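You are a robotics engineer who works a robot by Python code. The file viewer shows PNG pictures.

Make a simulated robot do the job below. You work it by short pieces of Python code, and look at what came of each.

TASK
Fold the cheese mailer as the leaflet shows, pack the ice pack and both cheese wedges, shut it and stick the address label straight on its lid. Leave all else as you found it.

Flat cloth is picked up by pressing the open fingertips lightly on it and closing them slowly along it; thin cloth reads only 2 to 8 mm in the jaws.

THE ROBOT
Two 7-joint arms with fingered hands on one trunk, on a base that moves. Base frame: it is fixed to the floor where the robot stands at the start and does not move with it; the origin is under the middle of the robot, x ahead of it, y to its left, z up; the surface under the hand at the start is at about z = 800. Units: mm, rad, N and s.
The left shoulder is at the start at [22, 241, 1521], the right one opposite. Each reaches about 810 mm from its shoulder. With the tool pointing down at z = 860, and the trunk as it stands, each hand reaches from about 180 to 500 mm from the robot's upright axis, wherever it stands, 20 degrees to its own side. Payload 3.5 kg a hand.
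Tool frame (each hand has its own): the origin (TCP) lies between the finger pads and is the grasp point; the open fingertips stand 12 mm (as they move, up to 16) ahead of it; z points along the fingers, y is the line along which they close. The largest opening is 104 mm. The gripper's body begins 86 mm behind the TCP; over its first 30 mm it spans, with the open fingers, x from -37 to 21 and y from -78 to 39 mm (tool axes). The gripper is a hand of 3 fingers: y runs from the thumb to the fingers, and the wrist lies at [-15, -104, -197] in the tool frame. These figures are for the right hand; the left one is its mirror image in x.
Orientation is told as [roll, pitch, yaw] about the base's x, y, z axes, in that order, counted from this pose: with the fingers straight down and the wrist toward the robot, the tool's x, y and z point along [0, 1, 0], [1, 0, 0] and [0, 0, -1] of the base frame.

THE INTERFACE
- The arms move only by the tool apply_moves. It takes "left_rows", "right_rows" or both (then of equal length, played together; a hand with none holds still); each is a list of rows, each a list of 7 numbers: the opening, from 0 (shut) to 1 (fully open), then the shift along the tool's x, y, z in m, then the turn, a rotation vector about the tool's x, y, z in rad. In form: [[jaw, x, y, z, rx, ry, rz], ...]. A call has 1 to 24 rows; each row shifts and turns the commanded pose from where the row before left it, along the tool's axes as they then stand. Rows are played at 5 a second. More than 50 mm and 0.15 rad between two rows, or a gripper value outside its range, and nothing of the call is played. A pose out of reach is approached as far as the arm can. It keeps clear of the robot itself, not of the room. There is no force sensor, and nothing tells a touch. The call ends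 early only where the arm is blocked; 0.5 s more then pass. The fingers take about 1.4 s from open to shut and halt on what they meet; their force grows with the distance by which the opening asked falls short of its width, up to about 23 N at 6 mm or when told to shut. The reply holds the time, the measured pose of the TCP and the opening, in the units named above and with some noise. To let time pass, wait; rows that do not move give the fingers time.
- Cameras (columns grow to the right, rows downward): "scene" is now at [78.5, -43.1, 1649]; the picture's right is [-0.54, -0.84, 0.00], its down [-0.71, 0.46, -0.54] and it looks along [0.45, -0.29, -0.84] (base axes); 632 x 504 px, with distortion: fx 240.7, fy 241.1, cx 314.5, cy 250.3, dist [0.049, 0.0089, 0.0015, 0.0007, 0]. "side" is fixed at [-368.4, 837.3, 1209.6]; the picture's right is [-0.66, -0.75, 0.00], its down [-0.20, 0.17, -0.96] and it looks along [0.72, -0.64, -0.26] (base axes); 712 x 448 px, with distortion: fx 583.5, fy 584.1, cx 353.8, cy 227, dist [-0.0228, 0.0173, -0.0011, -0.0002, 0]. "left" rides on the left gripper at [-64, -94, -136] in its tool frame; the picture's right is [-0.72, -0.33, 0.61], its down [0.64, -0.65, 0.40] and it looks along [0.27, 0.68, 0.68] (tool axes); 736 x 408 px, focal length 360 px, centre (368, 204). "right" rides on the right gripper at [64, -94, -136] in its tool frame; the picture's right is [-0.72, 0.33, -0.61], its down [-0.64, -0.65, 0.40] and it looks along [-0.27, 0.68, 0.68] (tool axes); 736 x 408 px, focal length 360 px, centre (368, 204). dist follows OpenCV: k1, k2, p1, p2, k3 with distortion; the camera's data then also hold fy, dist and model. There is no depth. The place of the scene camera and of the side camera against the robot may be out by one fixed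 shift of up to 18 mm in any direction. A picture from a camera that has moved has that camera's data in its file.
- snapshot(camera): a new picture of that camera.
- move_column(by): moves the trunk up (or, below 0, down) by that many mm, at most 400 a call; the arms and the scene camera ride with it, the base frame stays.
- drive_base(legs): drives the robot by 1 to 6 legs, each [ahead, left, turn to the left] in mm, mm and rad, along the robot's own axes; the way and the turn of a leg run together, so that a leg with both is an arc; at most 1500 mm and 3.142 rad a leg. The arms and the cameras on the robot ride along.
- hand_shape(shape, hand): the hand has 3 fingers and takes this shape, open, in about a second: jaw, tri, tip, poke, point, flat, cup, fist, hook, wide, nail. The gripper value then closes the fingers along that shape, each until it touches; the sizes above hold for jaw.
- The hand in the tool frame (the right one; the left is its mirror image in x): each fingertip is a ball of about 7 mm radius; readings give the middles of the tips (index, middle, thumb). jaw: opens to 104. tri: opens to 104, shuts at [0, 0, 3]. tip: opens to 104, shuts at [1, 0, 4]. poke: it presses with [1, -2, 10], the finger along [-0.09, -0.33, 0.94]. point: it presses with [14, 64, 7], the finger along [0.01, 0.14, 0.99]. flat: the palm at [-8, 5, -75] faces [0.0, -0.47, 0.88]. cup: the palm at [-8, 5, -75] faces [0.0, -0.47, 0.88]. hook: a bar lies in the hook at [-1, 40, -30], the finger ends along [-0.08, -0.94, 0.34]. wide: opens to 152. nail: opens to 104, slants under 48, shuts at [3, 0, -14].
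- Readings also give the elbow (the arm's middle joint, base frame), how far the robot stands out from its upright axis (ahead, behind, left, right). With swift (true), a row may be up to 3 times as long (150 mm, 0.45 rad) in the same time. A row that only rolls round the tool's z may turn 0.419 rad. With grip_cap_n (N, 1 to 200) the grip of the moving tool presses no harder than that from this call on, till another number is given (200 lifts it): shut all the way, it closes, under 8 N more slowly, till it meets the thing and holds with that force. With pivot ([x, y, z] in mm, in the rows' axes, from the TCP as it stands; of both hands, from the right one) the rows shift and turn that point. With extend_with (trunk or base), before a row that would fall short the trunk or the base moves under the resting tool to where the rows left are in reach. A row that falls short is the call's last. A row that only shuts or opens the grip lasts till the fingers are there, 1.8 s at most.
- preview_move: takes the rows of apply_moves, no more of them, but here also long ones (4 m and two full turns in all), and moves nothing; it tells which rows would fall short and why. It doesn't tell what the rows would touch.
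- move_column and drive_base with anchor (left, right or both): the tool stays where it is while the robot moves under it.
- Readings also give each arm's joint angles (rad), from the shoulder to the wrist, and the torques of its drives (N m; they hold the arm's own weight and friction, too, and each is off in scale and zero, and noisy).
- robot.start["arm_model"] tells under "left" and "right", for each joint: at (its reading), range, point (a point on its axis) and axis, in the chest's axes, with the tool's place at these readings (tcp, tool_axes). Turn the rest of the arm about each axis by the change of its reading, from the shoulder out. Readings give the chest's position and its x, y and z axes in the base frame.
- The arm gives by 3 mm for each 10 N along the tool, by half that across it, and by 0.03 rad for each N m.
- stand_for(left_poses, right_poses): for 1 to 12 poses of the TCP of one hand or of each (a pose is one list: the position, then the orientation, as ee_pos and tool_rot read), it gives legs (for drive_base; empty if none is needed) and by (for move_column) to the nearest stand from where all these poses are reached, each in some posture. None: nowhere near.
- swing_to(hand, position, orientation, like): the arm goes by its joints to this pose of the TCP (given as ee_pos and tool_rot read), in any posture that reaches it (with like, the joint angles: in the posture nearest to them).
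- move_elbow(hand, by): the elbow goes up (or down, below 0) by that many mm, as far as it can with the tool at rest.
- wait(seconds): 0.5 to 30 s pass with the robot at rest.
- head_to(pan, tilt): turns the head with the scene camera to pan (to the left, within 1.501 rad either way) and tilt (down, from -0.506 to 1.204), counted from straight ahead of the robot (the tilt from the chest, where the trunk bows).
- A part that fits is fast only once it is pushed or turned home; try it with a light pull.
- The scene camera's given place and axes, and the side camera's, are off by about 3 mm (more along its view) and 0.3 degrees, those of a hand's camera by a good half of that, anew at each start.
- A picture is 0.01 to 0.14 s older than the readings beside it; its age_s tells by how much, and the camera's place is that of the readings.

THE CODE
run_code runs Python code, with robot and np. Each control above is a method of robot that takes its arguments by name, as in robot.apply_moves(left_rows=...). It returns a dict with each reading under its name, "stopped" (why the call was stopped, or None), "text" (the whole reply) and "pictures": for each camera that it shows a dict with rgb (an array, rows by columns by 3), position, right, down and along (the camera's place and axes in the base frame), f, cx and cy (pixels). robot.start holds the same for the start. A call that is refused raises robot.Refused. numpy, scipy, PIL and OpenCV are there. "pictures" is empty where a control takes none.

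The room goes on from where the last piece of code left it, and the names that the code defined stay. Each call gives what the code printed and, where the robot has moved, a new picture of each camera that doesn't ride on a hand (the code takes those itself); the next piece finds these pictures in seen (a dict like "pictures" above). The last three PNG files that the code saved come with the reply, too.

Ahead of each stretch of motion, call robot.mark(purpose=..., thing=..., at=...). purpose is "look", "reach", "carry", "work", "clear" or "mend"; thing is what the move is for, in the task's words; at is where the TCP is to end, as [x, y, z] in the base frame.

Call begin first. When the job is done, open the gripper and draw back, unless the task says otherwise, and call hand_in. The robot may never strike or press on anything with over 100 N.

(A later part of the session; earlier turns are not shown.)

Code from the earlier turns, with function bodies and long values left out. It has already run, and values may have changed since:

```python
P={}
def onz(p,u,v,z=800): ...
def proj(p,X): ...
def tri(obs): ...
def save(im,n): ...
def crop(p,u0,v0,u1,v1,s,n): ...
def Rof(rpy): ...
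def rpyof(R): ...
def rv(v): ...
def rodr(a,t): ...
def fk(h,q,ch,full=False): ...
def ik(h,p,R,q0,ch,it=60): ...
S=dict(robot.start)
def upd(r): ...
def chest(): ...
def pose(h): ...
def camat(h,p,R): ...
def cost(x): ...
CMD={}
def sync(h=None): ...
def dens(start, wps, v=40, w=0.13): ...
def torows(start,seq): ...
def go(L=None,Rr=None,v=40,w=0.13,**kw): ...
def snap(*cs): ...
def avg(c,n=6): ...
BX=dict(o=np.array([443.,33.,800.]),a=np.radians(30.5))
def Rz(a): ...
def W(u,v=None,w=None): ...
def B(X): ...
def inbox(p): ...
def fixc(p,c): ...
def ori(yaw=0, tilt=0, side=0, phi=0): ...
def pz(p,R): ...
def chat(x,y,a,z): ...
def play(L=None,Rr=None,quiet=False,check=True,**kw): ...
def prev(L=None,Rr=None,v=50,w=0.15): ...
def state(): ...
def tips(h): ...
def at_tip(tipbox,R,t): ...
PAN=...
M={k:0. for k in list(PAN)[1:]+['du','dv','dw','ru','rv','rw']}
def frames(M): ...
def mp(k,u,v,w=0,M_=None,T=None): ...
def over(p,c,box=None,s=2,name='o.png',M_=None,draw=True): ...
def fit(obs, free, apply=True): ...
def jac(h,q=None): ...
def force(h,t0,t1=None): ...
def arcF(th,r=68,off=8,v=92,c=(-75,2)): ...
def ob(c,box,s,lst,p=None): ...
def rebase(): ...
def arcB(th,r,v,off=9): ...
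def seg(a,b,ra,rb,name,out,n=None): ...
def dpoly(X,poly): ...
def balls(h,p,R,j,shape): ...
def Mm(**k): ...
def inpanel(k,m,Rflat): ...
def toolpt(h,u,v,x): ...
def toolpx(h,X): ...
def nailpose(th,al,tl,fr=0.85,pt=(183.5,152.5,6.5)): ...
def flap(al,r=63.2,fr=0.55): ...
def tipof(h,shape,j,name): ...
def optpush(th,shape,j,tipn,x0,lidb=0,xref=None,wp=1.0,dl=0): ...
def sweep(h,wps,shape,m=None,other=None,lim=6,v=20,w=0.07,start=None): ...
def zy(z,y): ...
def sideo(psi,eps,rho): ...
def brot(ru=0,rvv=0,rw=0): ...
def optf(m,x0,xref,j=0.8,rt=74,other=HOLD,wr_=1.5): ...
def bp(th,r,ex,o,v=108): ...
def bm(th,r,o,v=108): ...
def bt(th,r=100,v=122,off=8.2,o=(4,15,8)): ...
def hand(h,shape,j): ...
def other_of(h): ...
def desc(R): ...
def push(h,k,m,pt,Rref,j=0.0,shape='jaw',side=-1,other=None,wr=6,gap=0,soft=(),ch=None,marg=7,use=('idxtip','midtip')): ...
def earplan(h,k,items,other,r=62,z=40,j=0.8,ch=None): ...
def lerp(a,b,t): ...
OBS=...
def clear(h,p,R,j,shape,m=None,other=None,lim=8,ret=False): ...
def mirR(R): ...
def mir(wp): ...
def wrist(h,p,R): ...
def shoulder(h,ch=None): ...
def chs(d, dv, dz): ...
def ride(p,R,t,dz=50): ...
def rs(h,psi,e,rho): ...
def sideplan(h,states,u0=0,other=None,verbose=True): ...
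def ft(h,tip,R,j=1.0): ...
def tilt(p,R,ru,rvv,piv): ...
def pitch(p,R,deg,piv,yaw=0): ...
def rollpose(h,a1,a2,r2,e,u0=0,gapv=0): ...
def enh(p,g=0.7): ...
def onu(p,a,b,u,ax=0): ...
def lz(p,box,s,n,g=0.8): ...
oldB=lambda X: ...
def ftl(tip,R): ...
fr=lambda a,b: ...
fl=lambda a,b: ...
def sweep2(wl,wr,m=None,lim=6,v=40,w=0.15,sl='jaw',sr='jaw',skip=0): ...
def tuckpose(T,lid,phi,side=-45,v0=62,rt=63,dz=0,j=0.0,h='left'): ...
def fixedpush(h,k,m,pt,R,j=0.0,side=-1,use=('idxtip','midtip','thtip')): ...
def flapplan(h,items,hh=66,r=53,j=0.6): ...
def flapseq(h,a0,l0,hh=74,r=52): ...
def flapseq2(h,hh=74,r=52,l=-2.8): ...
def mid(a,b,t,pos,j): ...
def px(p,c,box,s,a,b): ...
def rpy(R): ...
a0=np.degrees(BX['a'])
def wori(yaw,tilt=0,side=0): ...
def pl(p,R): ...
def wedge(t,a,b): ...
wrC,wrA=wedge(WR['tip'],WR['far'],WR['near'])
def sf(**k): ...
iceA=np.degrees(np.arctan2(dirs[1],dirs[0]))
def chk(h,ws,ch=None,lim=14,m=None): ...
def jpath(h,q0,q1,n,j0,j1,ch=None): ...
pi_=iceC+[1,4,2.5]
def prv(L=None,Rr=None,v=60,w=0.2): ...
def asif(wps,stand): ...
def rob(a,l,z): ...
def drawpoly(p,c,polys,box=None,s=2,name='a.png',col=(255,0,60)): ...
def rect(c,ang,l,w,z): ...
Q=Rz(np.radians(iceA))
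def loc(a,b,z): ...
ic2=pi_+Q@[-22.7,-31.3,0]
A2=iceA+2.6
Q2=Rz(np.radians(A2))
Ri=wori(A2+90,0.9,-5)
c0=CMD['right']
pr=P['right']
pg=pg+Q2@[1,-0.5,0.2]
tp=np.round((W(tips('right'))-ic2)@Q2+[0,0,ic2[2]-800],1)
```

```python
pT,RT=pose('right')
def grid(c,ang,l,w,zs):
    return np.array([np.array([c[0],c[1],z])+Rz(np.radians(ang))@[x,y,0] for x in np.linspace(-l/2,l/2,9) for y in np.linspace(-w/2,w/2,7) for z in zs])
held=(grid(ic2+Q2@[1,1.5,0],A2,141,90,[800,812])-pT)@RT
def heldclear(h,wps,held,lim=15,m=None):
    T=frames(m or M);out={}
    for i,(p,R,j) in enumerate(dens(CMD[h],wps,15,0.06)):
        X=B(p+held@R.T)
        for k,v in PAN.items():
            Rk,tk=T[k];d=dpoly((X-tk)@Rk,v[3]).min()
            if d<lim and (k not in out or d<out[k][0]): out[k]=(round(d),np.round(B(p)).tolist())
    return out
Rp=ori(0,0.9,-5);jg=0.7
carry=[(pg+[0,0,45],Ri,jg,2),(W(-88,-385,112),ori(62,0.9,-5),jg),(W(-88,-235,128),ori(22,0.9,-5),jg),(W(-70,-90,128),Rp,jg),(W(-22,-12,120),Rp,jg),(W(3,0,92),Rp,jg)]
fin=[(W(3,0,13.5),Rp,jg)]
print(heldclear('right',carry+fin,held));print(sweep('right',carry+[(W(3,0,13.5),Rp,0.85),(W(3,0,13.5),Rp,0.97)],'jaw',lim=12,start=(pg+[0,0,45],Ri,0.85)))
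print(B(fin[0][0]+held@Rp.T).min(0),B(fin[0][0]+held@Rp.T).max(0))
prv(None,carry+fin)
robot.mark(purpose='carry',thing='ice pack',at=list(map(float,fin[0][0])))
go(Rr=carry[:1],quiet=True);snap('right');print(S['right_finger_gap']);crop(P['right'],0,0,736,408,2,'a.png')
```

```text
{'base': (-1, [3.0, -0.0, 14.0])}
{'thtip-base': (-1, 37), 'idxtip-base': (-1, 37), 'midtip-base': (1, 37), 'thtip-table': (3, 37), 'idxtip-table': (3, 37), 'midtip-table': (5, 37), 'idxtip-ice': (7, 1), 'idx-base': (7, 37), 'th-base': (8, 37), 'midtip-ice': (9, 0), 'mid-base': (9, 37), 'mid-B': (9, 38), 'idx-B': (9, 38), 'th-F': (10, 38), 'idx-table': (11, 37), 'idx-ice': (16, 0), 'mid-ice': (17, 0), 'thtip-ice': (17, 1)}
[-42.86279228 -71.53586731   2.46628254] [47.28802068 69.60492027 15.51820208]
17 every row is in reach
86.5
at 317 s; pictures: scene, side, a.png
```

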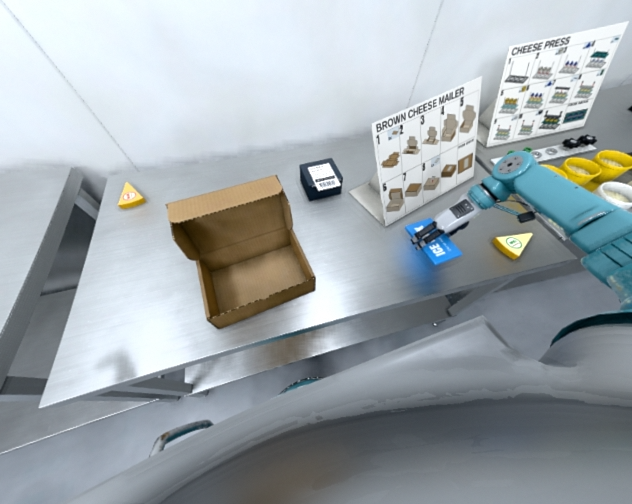

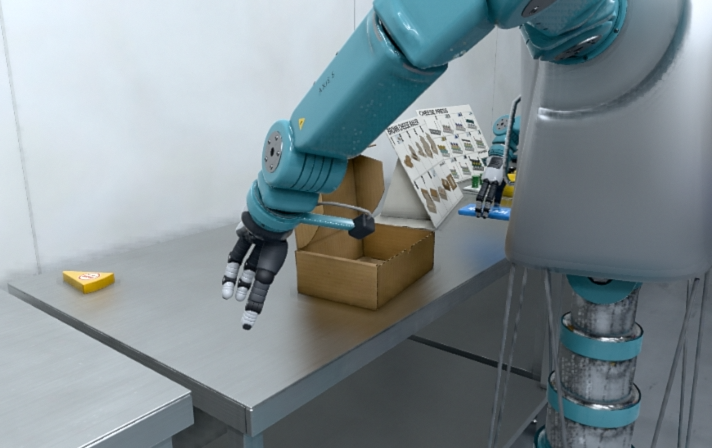

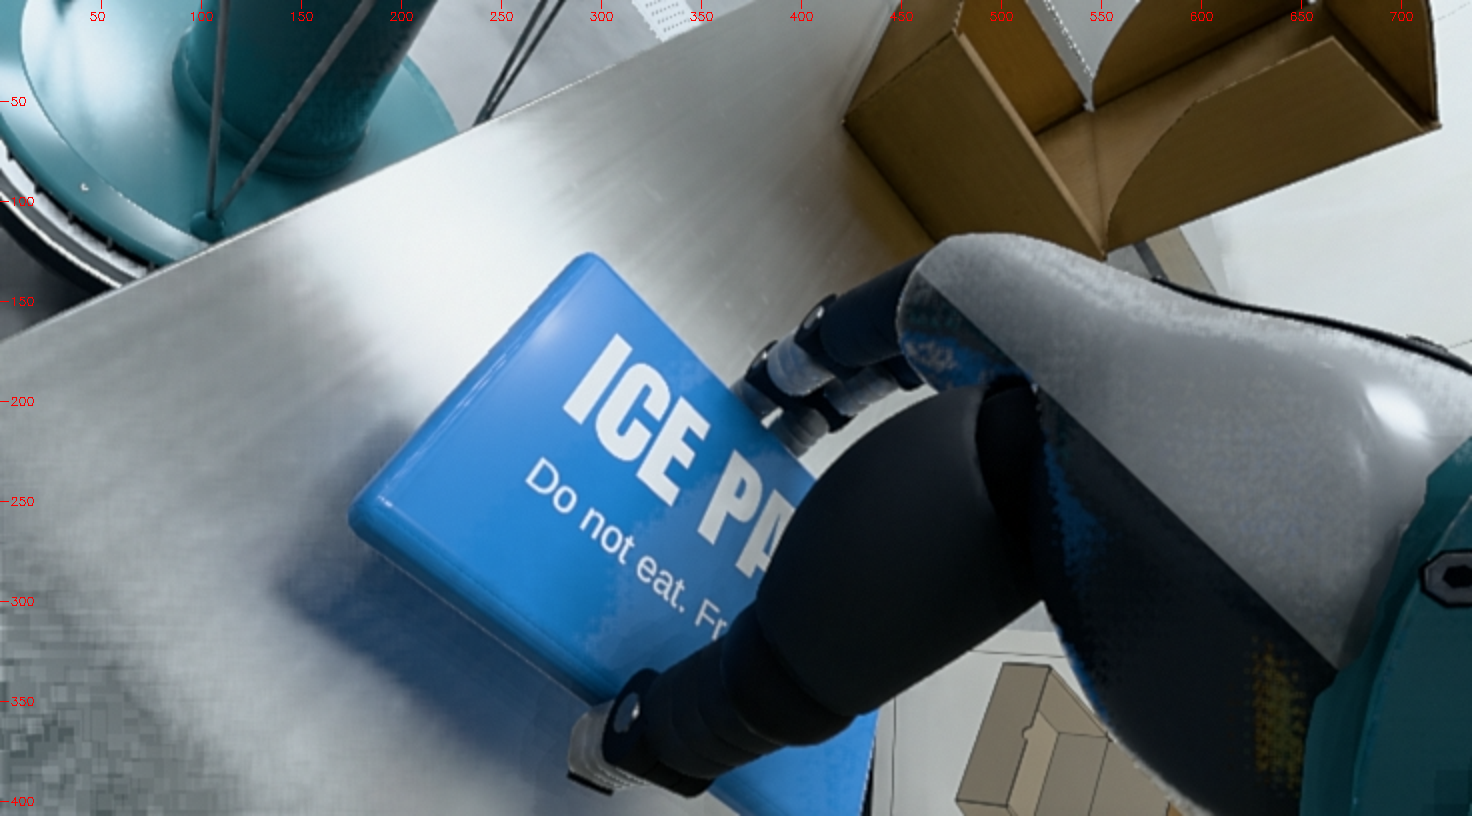

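```python
print(S['right_fingertips'])
go(Rr=carry[1:],v=38,w=0.13)
print(S['right_fingertips'])
for c in ['right','scene']: avg(c,2)
over(P['right'],'right',None,2,'a.png');over(P['scene'],'scene',(150,160,350,340),5,'c.png')
```

```text
[[6.0, 49.8, 4.4], [-11.2, 50.8, 3.5], [0.2, -48.5, 2.4]]
left box [-83.8 476.  137.2] gap 74.5 err [-1.6  0.2  2.2] [ 0.002  0.    -0.   ] q [1.218, 1.841, -1.806, 2.086, 1.066, -0.243, -0.23]
right box [ 3.3  0.5 90.1] gap 86.4 err [ 0.3  0.5 -1.9] [0.003 0.001 0.004] q [0.476, -0.007, -0.902, 1.709, -0.236, -1.578, 0.798]
[[6.0, 49.8, 4.4], [-11.2, 50.8, 3.5], [0.2, -48.5, 2.4]]
at 322 s; pictures: scene, side, a.png, c.png
```

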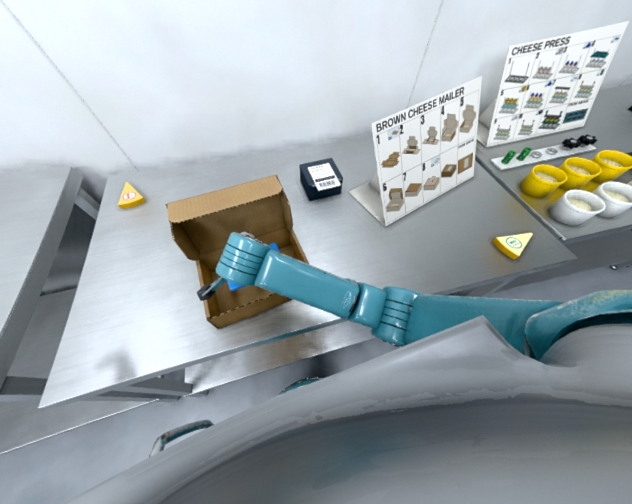

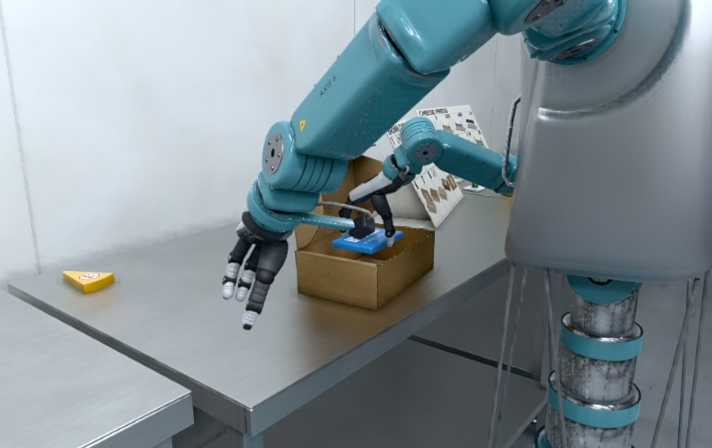

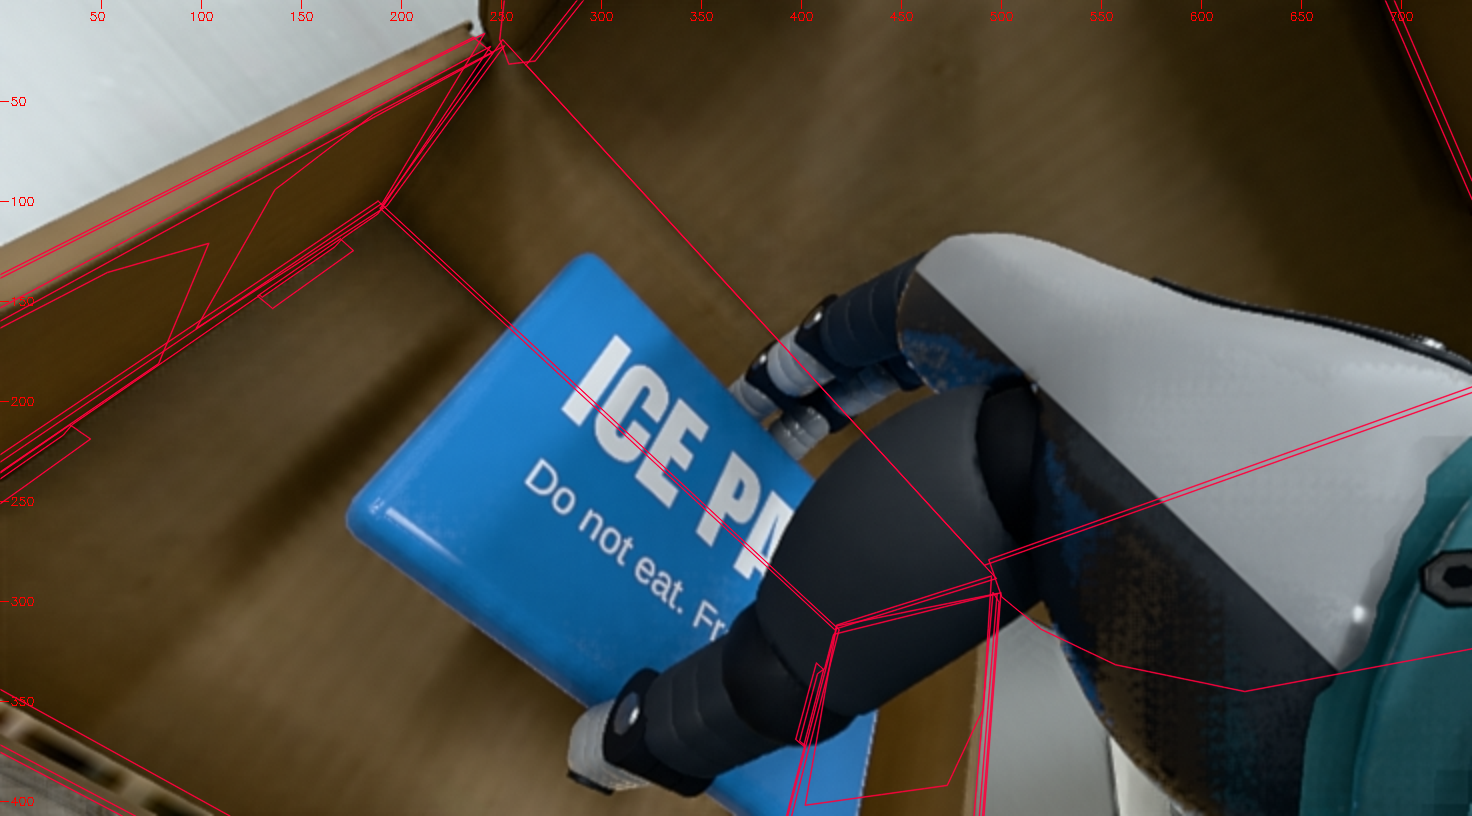

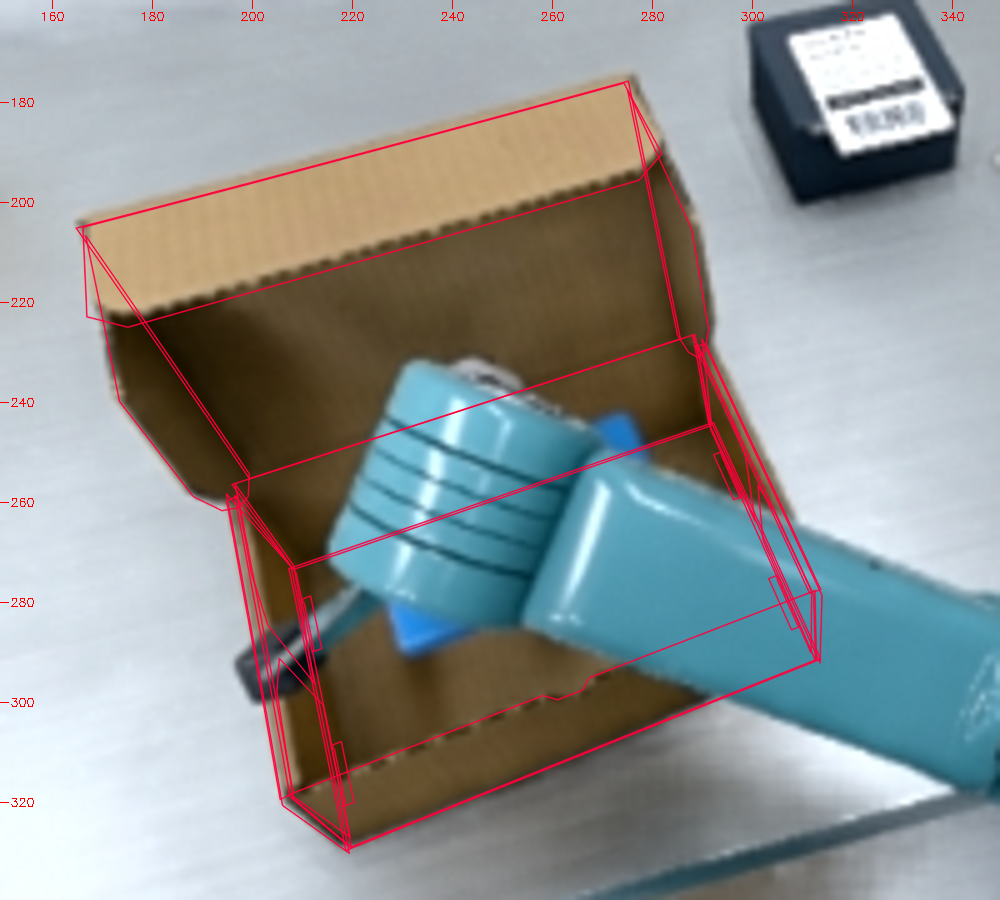

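```python
Rwr=wori(wrA+90,0.8,-33);dW=Rz(np.radians(wrA))@[1,0,0]
gR=wrC+[1,4,0]-dW*1.5;gR[2]=814.3
topR=(gR-Rwr[:,2]*25+[0,0,42],Rwr,0.8)
a=(W(-8,-2,105),Rp,0.95)
out=[(W(3,0,50),Rp,0.96),a,mid(a,topR,0.1,(-65,-60,130),0.9),mid(a,topR,0.4,(-95,-300,130),0.85),mid(a,topR,0.85,(-150,-600,110),0.8),topR]
Rq=ori(90,0.8,-33);g2=(gR,Rwr,0.8);hi=(W(-75,-110,140),Rq,0.4)
cw=[(gR+[0,0,40]-dW*8,Rwr,0.4),mid(g2,hi,0.3,(-140,-560,110),0.4),mid(g2,hi,0.75,(-90,-290,135),0.4),hi,(W(-32,-46,112),Rq,0.4),(W(-6,-44,62),Rq,0.4),(W(2,-44,28.5),Rq,0.4)]
OBS.pop('ice',None)
chk('right',[(W(3,0,14),Rp,0.96)]+out+[g2]+cw)
print(sweep('right',out,'jaw',lim=12,start=(W(3,0,30),Rp,0.96)),sweep('right',cw[1:],'jaw',lim=12,start=cw[0]))
prv(None,[(W(3,0,14),Rp,0.96)]+out+[g2]+cw)
go(Rr=[(W(3,0,30),Rp,jg,2),(W(3,0,14),Rp,jg,2)]);print(tips('right'))
```

```text
right 1 [ 3. -0. 14.] [ 0.42  0.01 -0.94  1.51 -0.28 -1.35  0.89] 0 0.0 {'thtip-base': 0, 'idxtip-base': 0, 'midtip-base': 1, 'thtip-table': 4, 'idxtip-table': 4, 'midtip-table': 5, 'idx-base': 8, 'mid-base': 9, 'th-base': 9, 'mid-B': 9, 'idx-B': 9, 'th-F': 10, 'idx-table': 12, 'mid-table': 13, 'th-table': 13}
right 2 [ 3. -0. 50.] [ 0.44  0.01 -0.92  1.62 -0.26 -1.46  0.85] 0 0.0 {'th-F': 10, 'mid-B': 13, 'idx-B': 13}
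right 4 [ -8.  -2. 105.] [ 0.46  0.   -0.91  1.8  -0.24 -1.65  0.78] 0 0.0 {}
right 7 [-65. -60. 130.] [ 0.36  0.16 -0.92  2.15 -0.26 -1.83  0.73] 0 0.0 {}
right 14 [ -95. -300.  130.] [ 0.01  0.91 -0.43  2.44  0.13 -1.48  0.68] 0 0.0 {}
right 22 [-150. -600.  110.] [-1.09  1.12  0.67  1.92  0.46 -0.52  0.3 ] 0 0.0 {}
right 25 [-172. -701.   77.] [-1.05  1.23  0.52  1.49  0.5  -0.16  0.25] 0 0.0 {}
right 27 [-170. -714.   14.] [-0.52  1.2  -0.02  1.21  0.42 -0.03  0.26] 0 0.0 {'idxtip-table': 2, 'thtip-table': 5, 'idx-table': 9, 'midtip-table': 11, 'th-table': 12}
right 29 [-171. -706.   54.] [-0.86  1.23  0.31  1.39  0.44 -0.11  0.29] 0 0.0 {}
right 33 [-140. -560.  110.] [-1.09  1.06  0.68  1.91  1.1  -0.3  -0.71] 0 0.0 {}
right 40 [ -90. -290.  135.] [-0.41  1.28 -0.1   2.33  0.75 -0.51 -0.54] 0 0.0 {}
right 45 [ -75. -110.  140.] [ 0.29  0.78 -0.7   2.31  0.75 -0.99 -0.81] 0 0.0 {}
right 48 [-32. -46. 112.] [ 0.4   0.51 -0.82  2.07  0.64 -1.02 -0.84] 0 0.0 {}
right 50 [ -6. -44.  62.] [ 0.42  0.47 -0.85  1.85  0.67 -0.86 -0.96] 0 0.0 {}
right 51 [  2. -44.  28.] [ 0.42  0.44 -0.88  1.72  0.7  -0.76 -1.03] 0 0.0 {'idxtip-base': 12}
{'th-F': (8, 1)} {'idxtip-base': (12, 41)}
15 every row is in reach
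left box [-84.1 476.1 137.4] gap 74.5 err [-1.9  0.3  2.4] [ 0.002  0.    -0.   ] q [1.218, 1.841, -1.806, 2.086, 1.065, -0.241, -0.23]
right box [ 4.   1.6 14.1] gap 84.8 err [1.  1.6 0.1] [ 0.004 -0.     0.001] q [0.417, -0.003, -0.927, 1.496, -0.291, -1.337, 0.885]
[[ 52.85114734   6.24799008  10.32552804]
 [ 55.02702917  -9.35371905  12.17815058]
 [-45.86260016   0.23389172  10.45466165]]
at 323 s; pictures: scene, side
```

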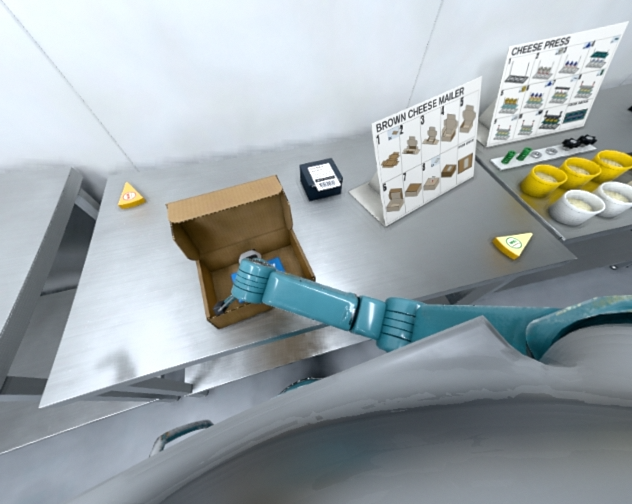

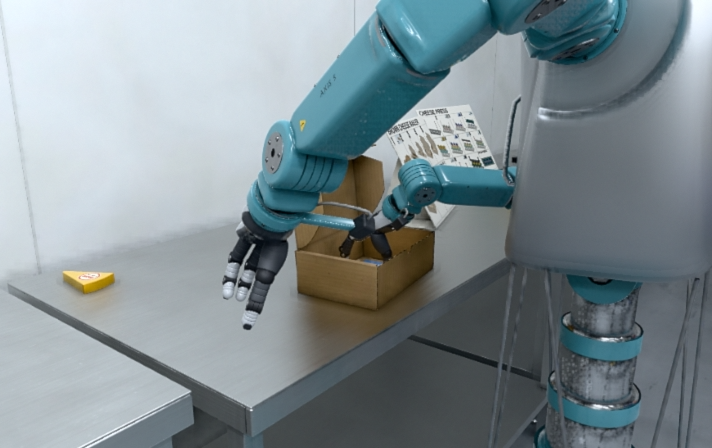

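```python
robot.mark(purpose='clear',thing='ice pack',at=list(map(float,a[0])))
go(Rr=[(W(3,0,13.5),Rp,0.97,1)],quiet=True,grip_cap_n=200);print(S['right_finger_gap'],tips('right'))
out=[(W(3,0,50),Rp,0.97),a,mid(a,topR,0.1,(-55,-60,126),0.9),mid(a,topR,0.4,(-62,-300,122),0.85),mid(a,topR,0.85,(-135,-600,105),0.8),topR]
print(sweep('right',out,'jaw',lim=12,start=(W(3,0,30),Rp,0.96)))
if S['right_finger_gap']>92:
    robot.mark(purpose='reach',thing='right cheese wedge',at=list(map(float,gR)))
    go(Rr=out,v=46,w=0.145)
    for c in ['right','scene']: avg(c,2)
    def wpoly(c,ang,z):
        d=Rz(np.radians(ang));ap=np.array([c[0],c[1],z])+d@[74,0,0]
        return [ap+d@[-4,1.5,0],ap+d@[-4,-1.5,0]]+[ap+d@[-112*np.cos(t),112*np.sin(t),0] for t in np.radians(np.linspace(-19.5,19.5,5))]
    wc=wrC+[1,4,0]
    drawpoly(P['right'],'right',[wpoly(wc,wrA,819),wpoly(wc,wrA,800)])
    over(P['scene'],'scene',(150,160,350,340),5,'c.png')
```

```text
98.3 [[ 62.191745     6.52226955  10.03515584]
 [ 62.49942513  -9.56162308  10.90907268]
 [-55.00944447   1.064901     9.47989407]]
{'th-F': (8, 1)}
left box [-84.3 476.2 137.3] gap 74.5 err [-2.1  0.5  2.3] [ 0.002  0.    -0.   ] q [1.215, 1.843, -1.801, 2.087, 1.072, -0.243, -0.236]
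right box [-170.1 -699.3   75.2] gap 82.4 err [ 1.5  1.3 -2.1] [ 0.005 -0.001 -0.001] q [-0.979, 1.21, 0.482, 1.478, 0.609, -0.175, 0.11]
at 329 s; pictures: scene, side, a.png, c.png
```

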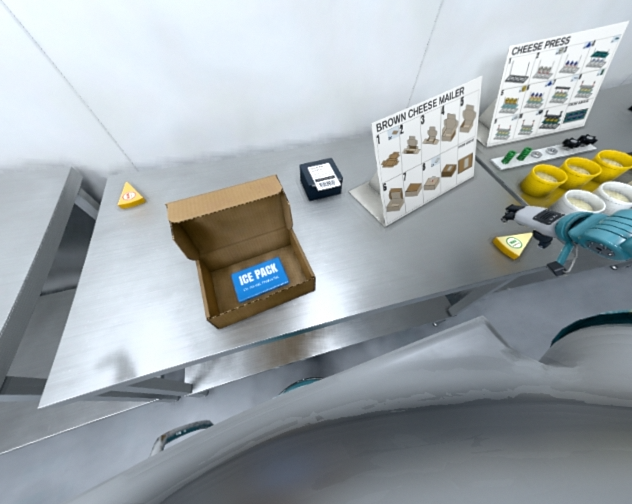

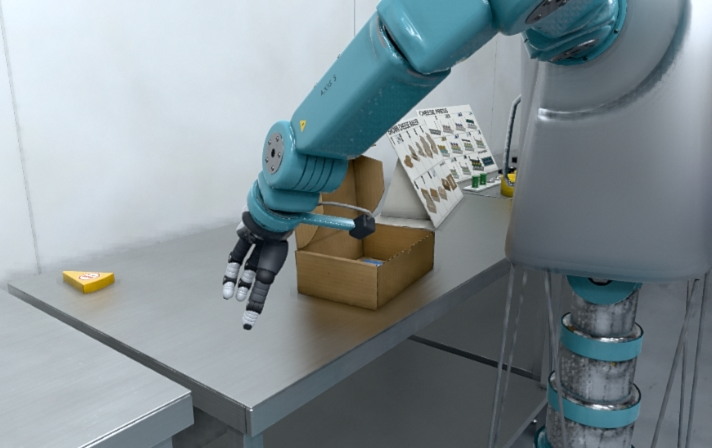

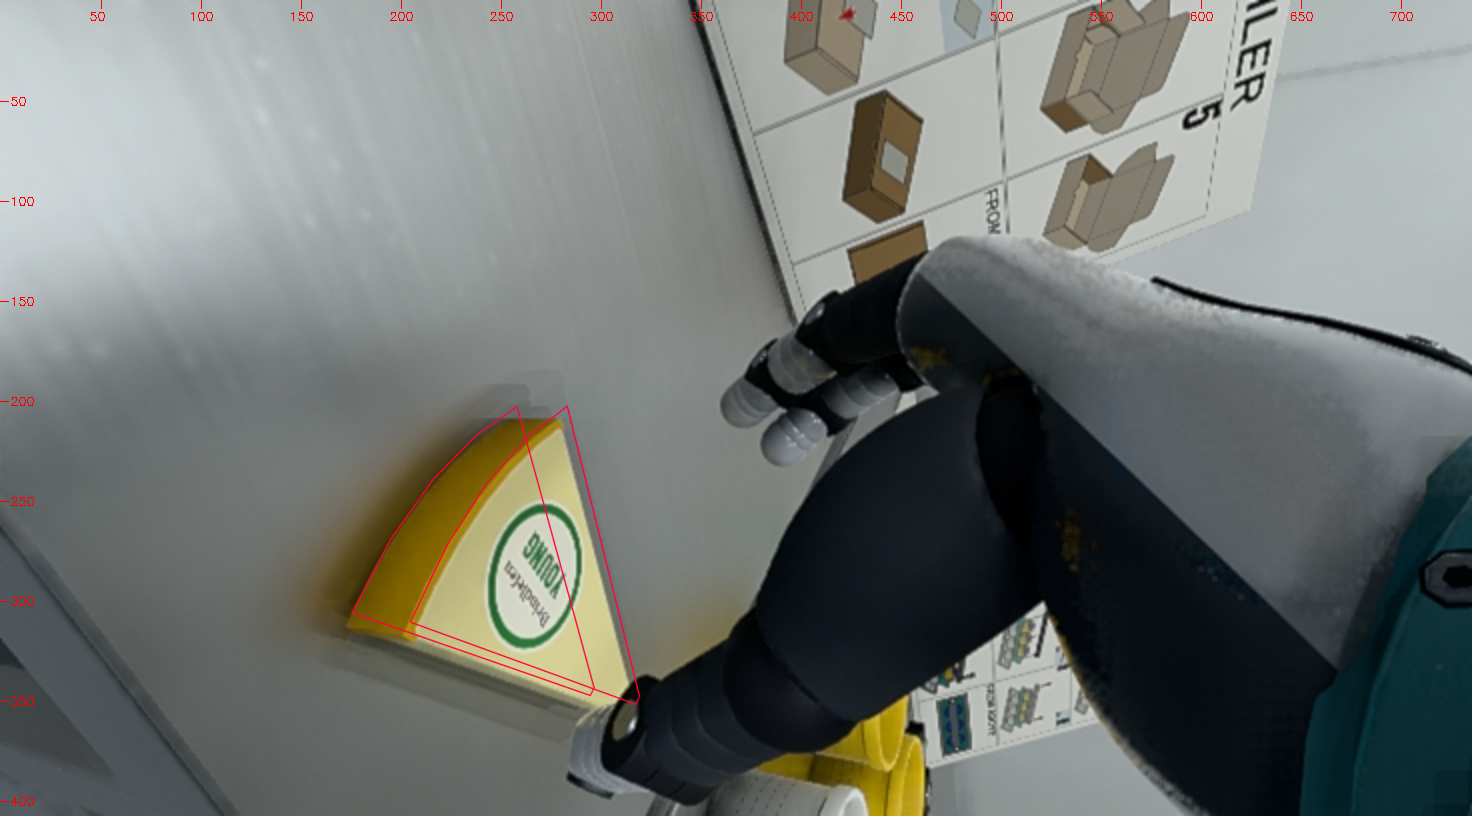

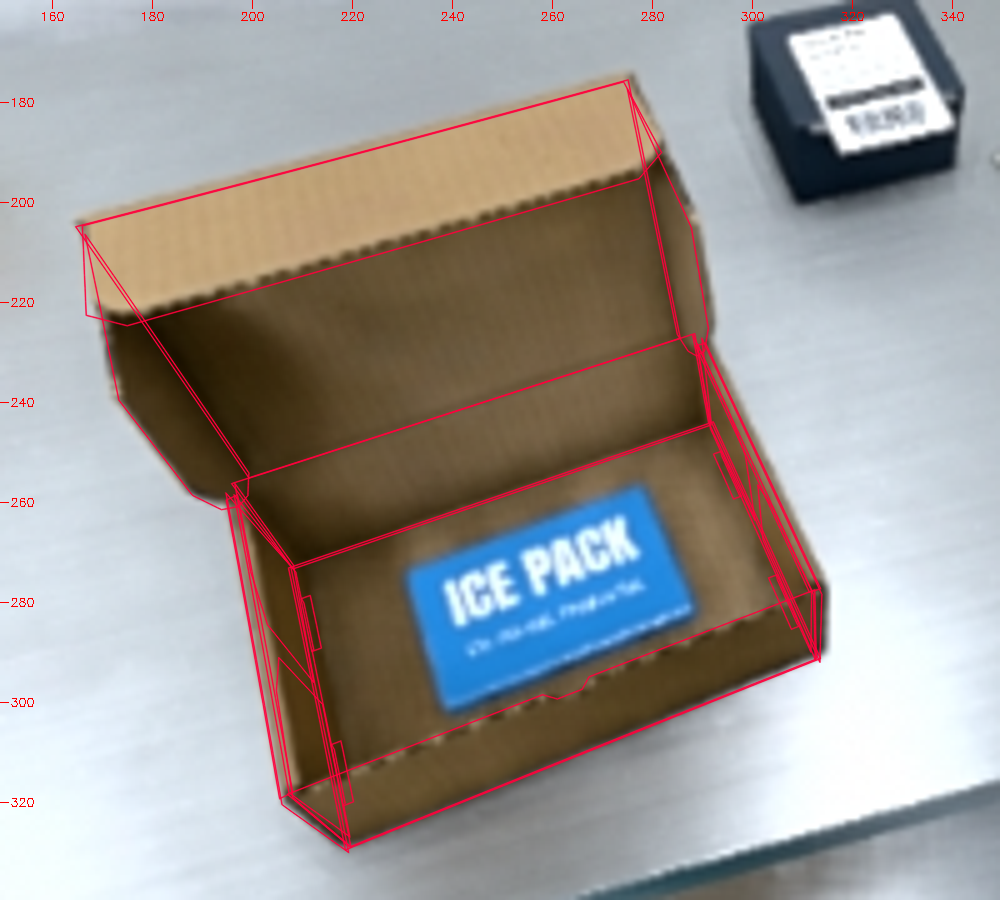

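```python
pr=P['right']
def wfit(pr,c,far,near,fs,ns,z=819,s=2):
    f=lambda a:onz(*px(pr,c,(0,0),s,*a),z)
    A,Bq,A2,B2=map(f,(far,near,fs,ns));d1=(A2-A)[:2];d2=(B2-Bq)[:2];d1/=np.linalg.norm(d1);d2/=np.linalg.norm(d2)
    t=np.linalg.solve(np.c_[d1,-d2],(Bq-A)[:2]);ap=A[:2]+d1*t[0];d=d1+d2;d/=np.linalg.norm(d)
    print('sides',np.round(t,1),'base',round(np.linalg.norm(A-Bq),1),'angle',round(np.degrees(np.arccos(d1@d2)),1))
    m=(A+Bq)[:2]/2;return np.array([*(m+d*31.5),810.]),np.degrees(np.arctan2(d[1],d[0]))
for z in (817,819,821):
    print(z,wfit(pr,'right',(563,420),(412,642),(631,676),(596,708),z))
print(onz(*px(pr,'right',(0,0),2,346,627),800),onz(*px(pr,'right',(0,0),2,412,642),819),wc,wrA)
```

```text
sides [118. 116.] base 74.5 angle 37.1
817 (array([ 495.90076412, -668.26844805,  810.        ]), np.float64(-66.6352250397392))
sides [116.3 114.3] base 73.4 angle 37.1
819 (array([ 493.96511018, -667.23033096,  810.        ]), np.float64(-66.63522503973915))
sides [114.6 112.6] base 72.3 angle 37.1
821 (array([ 492.02945625, -666.19221387,  810.        ]), np.float64(-66.63522503973917))
[ 446.70465193 -651.49598814  800.        ] [ 448.1700798  -653.71347219  819.        ] [ 495.93208378 -663.24868164  810.        ] -66.69090296542751
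at 329 s; pictures: none, as the robot has not moved
```

```python
wc=np.array([492.7,-666.5,810.]);gR=wc-dW*1.5-Rz(BX['a'])@[1.2,1.0,0];gR[2]=815.8
Qw=Rz(np.radians(wrA))
robot.mark(purpose='reach',thing='right cheese wedge',at=list(map(float,gR)))
go(Rr=[(gR-dW*4+[0,0,22],Rwr,0.8,2),(gR,Rwr,0.74,2)],quiet=True)
tp=np.round((W(tips('right'))-wc)@Qw+[0,0,10],1);print(tp)
snap('right');drawpoly(P['right'],'right',[wpoly(wc,wrA,820),wpoly(wc,wrA,800)])
```

```text
[[ -4.   44.6   8. ]
 [ 10.7  45.7  18.5]
 [  1.6 -44.6  10.6]]
at 330 s; pictures: scene, side, a.png
```

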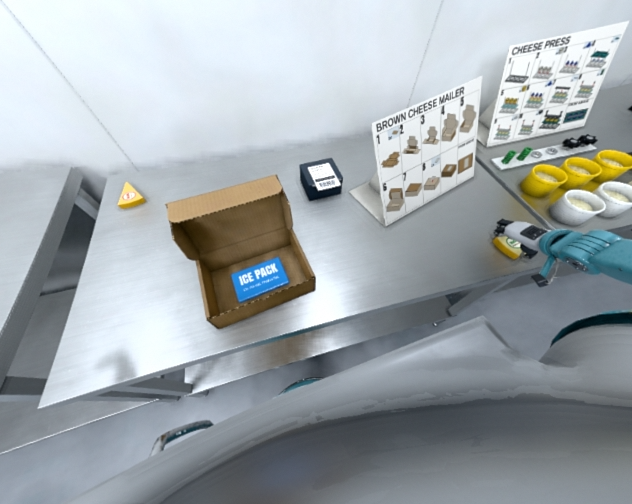

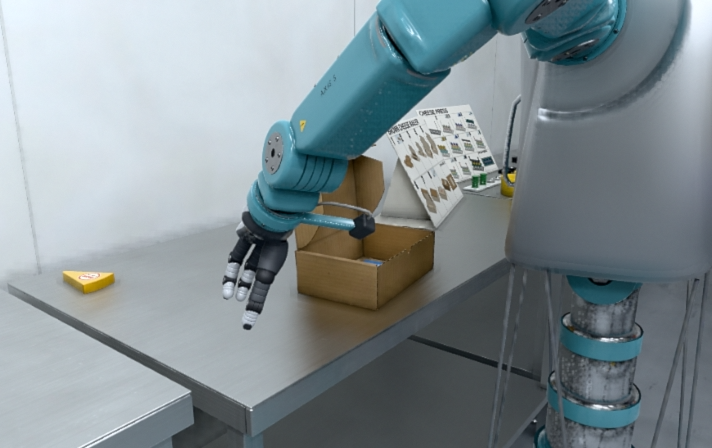

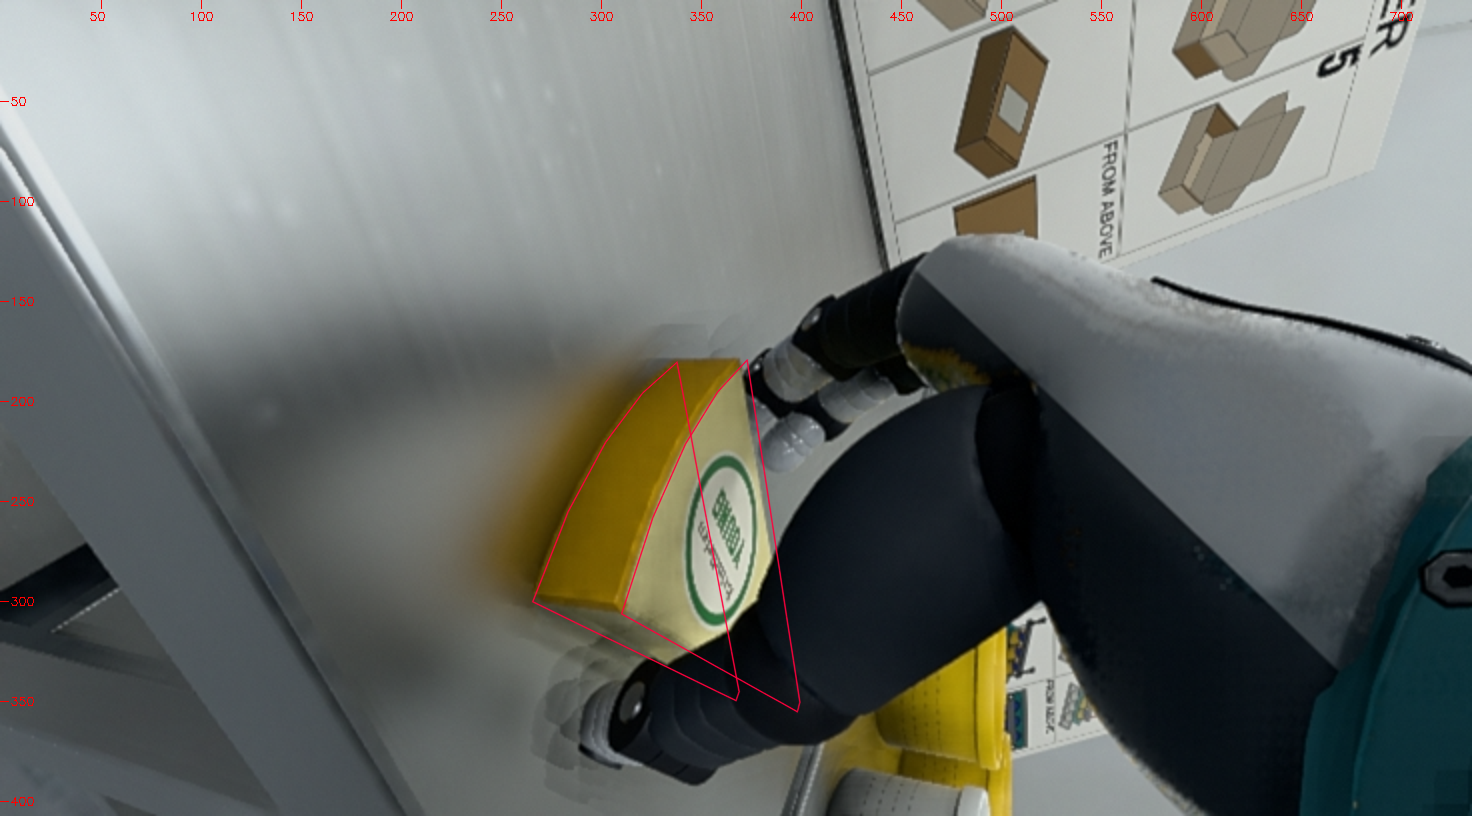

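```python
gR=gR-[0,0,0.8]
go(Rr=[(gR,Rwr,0.3,1)],quiet=True,grip_cap_n=10);print(S['right_finger_gap'],np.round((W(tips('right'))-wc)@Qw+[0,0,10],1))
snap('right');drawpoly(P['right'],'right',[wpoly(wc,wrA,819),wpoly(wc,wrA,800)]);Pg=P['right']
pT,RT=pose('right');heldW=(np.array(wpoly(wc,wrA,819)+wpoly(wc,wrA,800))-pT)@RT
```

```text
47.0 [[ -3.5  31.8   9.6]
 [ 10.6  29.   19.3]
 [  1.1 -31.8  11.9]]
at 332 s; pictures: scene, side, a.png
```

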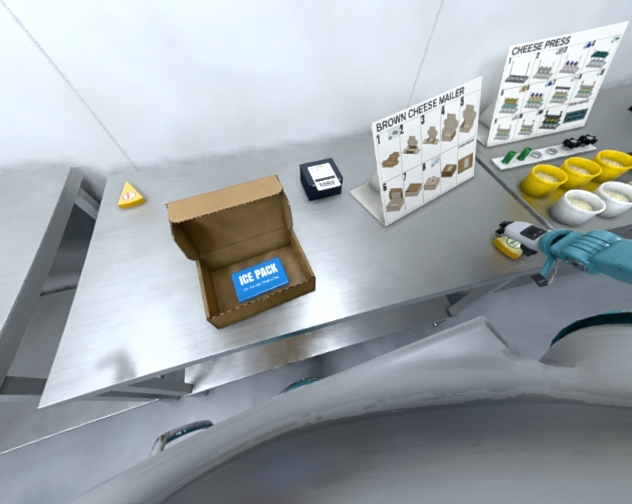

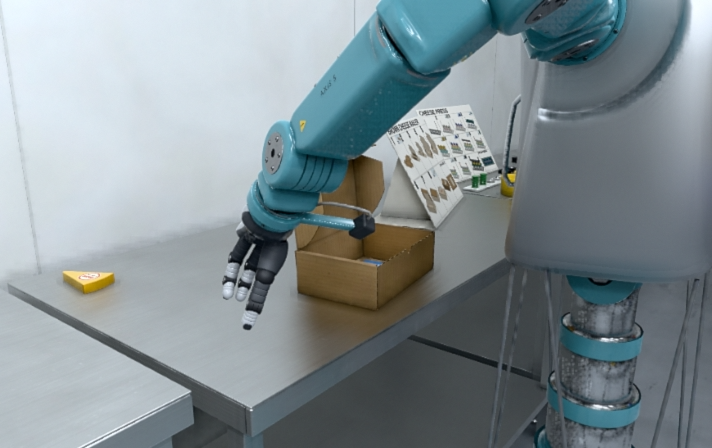

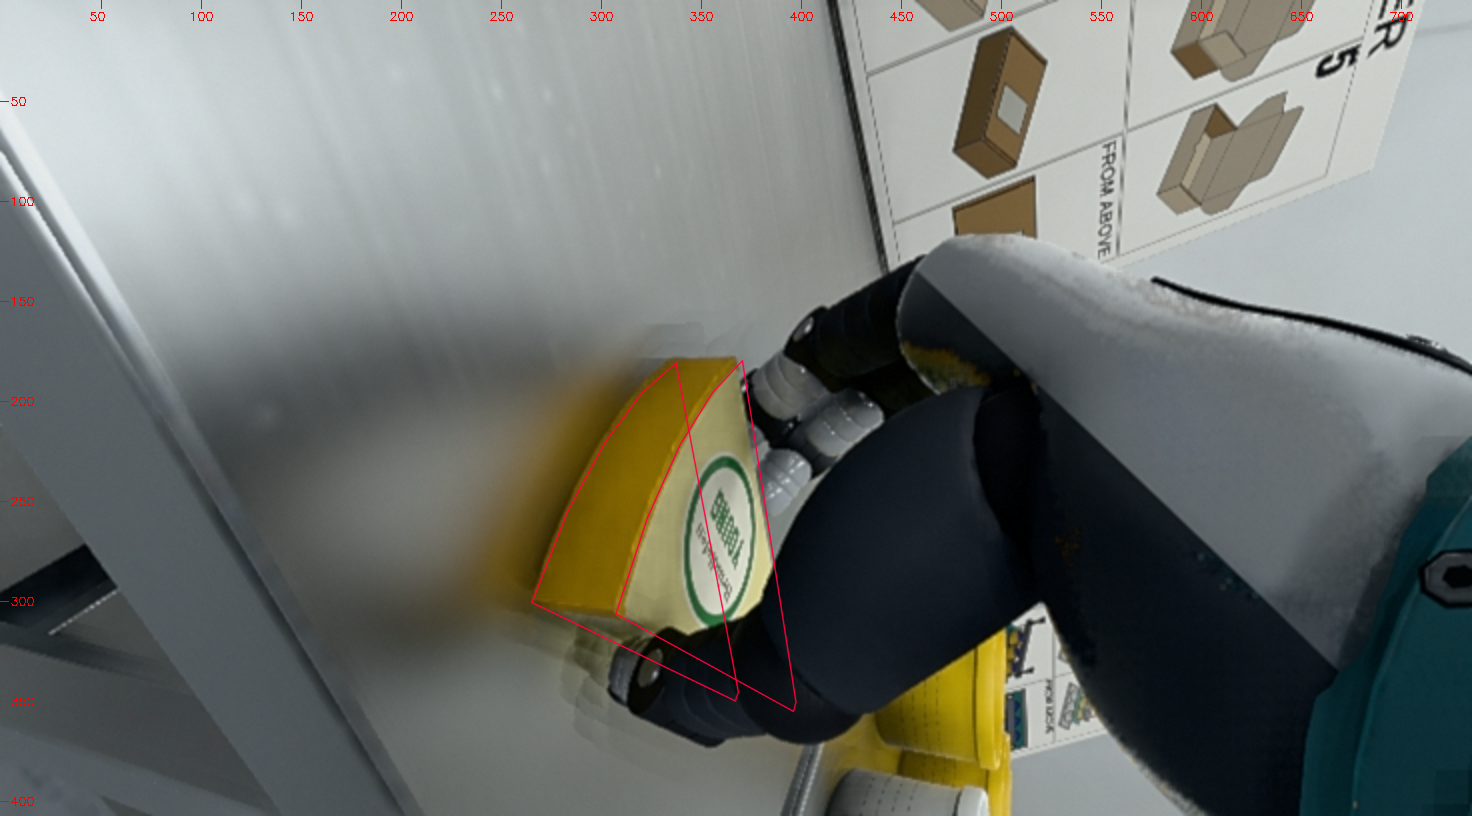

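```python
jg=0.3;g2=(gR,Rwr,jg);hi=(W(-72,-110,138),Rq,jg)
cw=[(gR+[0,0,42]-dW*8,Rwr,jg,2),mid(g2,hi,0.3,(-130,-560,108),jg),mid(g2,hi,0.75,(-85,-290,132),jg),hi,(W(-32,-46,112),Rq,jg),(W(-8,-44,66),Rq,jg)]
fin=[(W(1,-44,29.5),Rq,jg)]
print(heldclear('right',cw+fin,heldW),B(fin[0][0]+heldW@Rq.T).min(0),B(fin[0][0]+heldW@Rq.T).max(0))
robot.mark(purpose='carry',thing='right cheese wedge',at=list(map(float,fin[0][0])))
go(Rr=cw[:1],quiet=True);snap('right');g=S['right_finger_gap'];print(g,S['right_fingertips'])
def heldpoly(h,held): 
    p,R=pose(h);X=p+held@R.T;n=len(X)//2;return [list(X[:n]),list(X[n:])]
drawpoly(P['right'],'right',heldpoly('right',heldW),name='a.png')
if abs(g-47)<3.5:
    go(Rr=cw[1:],v=42,w=0.14)
    for c in ['right','scene']: avg(c,2)
    drawpoly(P['right'],'right',heldpoly('right',heldW)+[rect(W(4,0,0),a0+90,141,90,814)],name='b.png');over(P['scene'],'scene',(150,160,350,340),5,'c.png')
```

```text
{'base': (10, [1.0, -44.0, 30.0]), 'B': (12, [1.0, -44.0, 30.0])} [-36.28563838 -82.35676637  14.29232966] [71.75386863 -7.50804928 33.64745892]
46.4 [[5.6, 30.8, 3.5], [-10.4, 28.1, 3.8], [-0.2, -32.7, 3.1]]
left box [-84.1 476.1 137.5] gap 74.5 err [-1.9  0.3  2.5] [ 0.002  0.    -0.   ] q [1.218, 1.838, -1.81, 2.084, 1.061, -0.241, -0.227]
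right box [ -6.2 -43.9  64.4] gap 45.4 err [ 1.8  0.1 -1.6] [0.003 0.004 0.002] q [0.375, 0.435, -0.791, 1.848, 0.681, -0.897, -1.014]
at 337 s; pictures: scene, side, a.png, b.png, c.png
```

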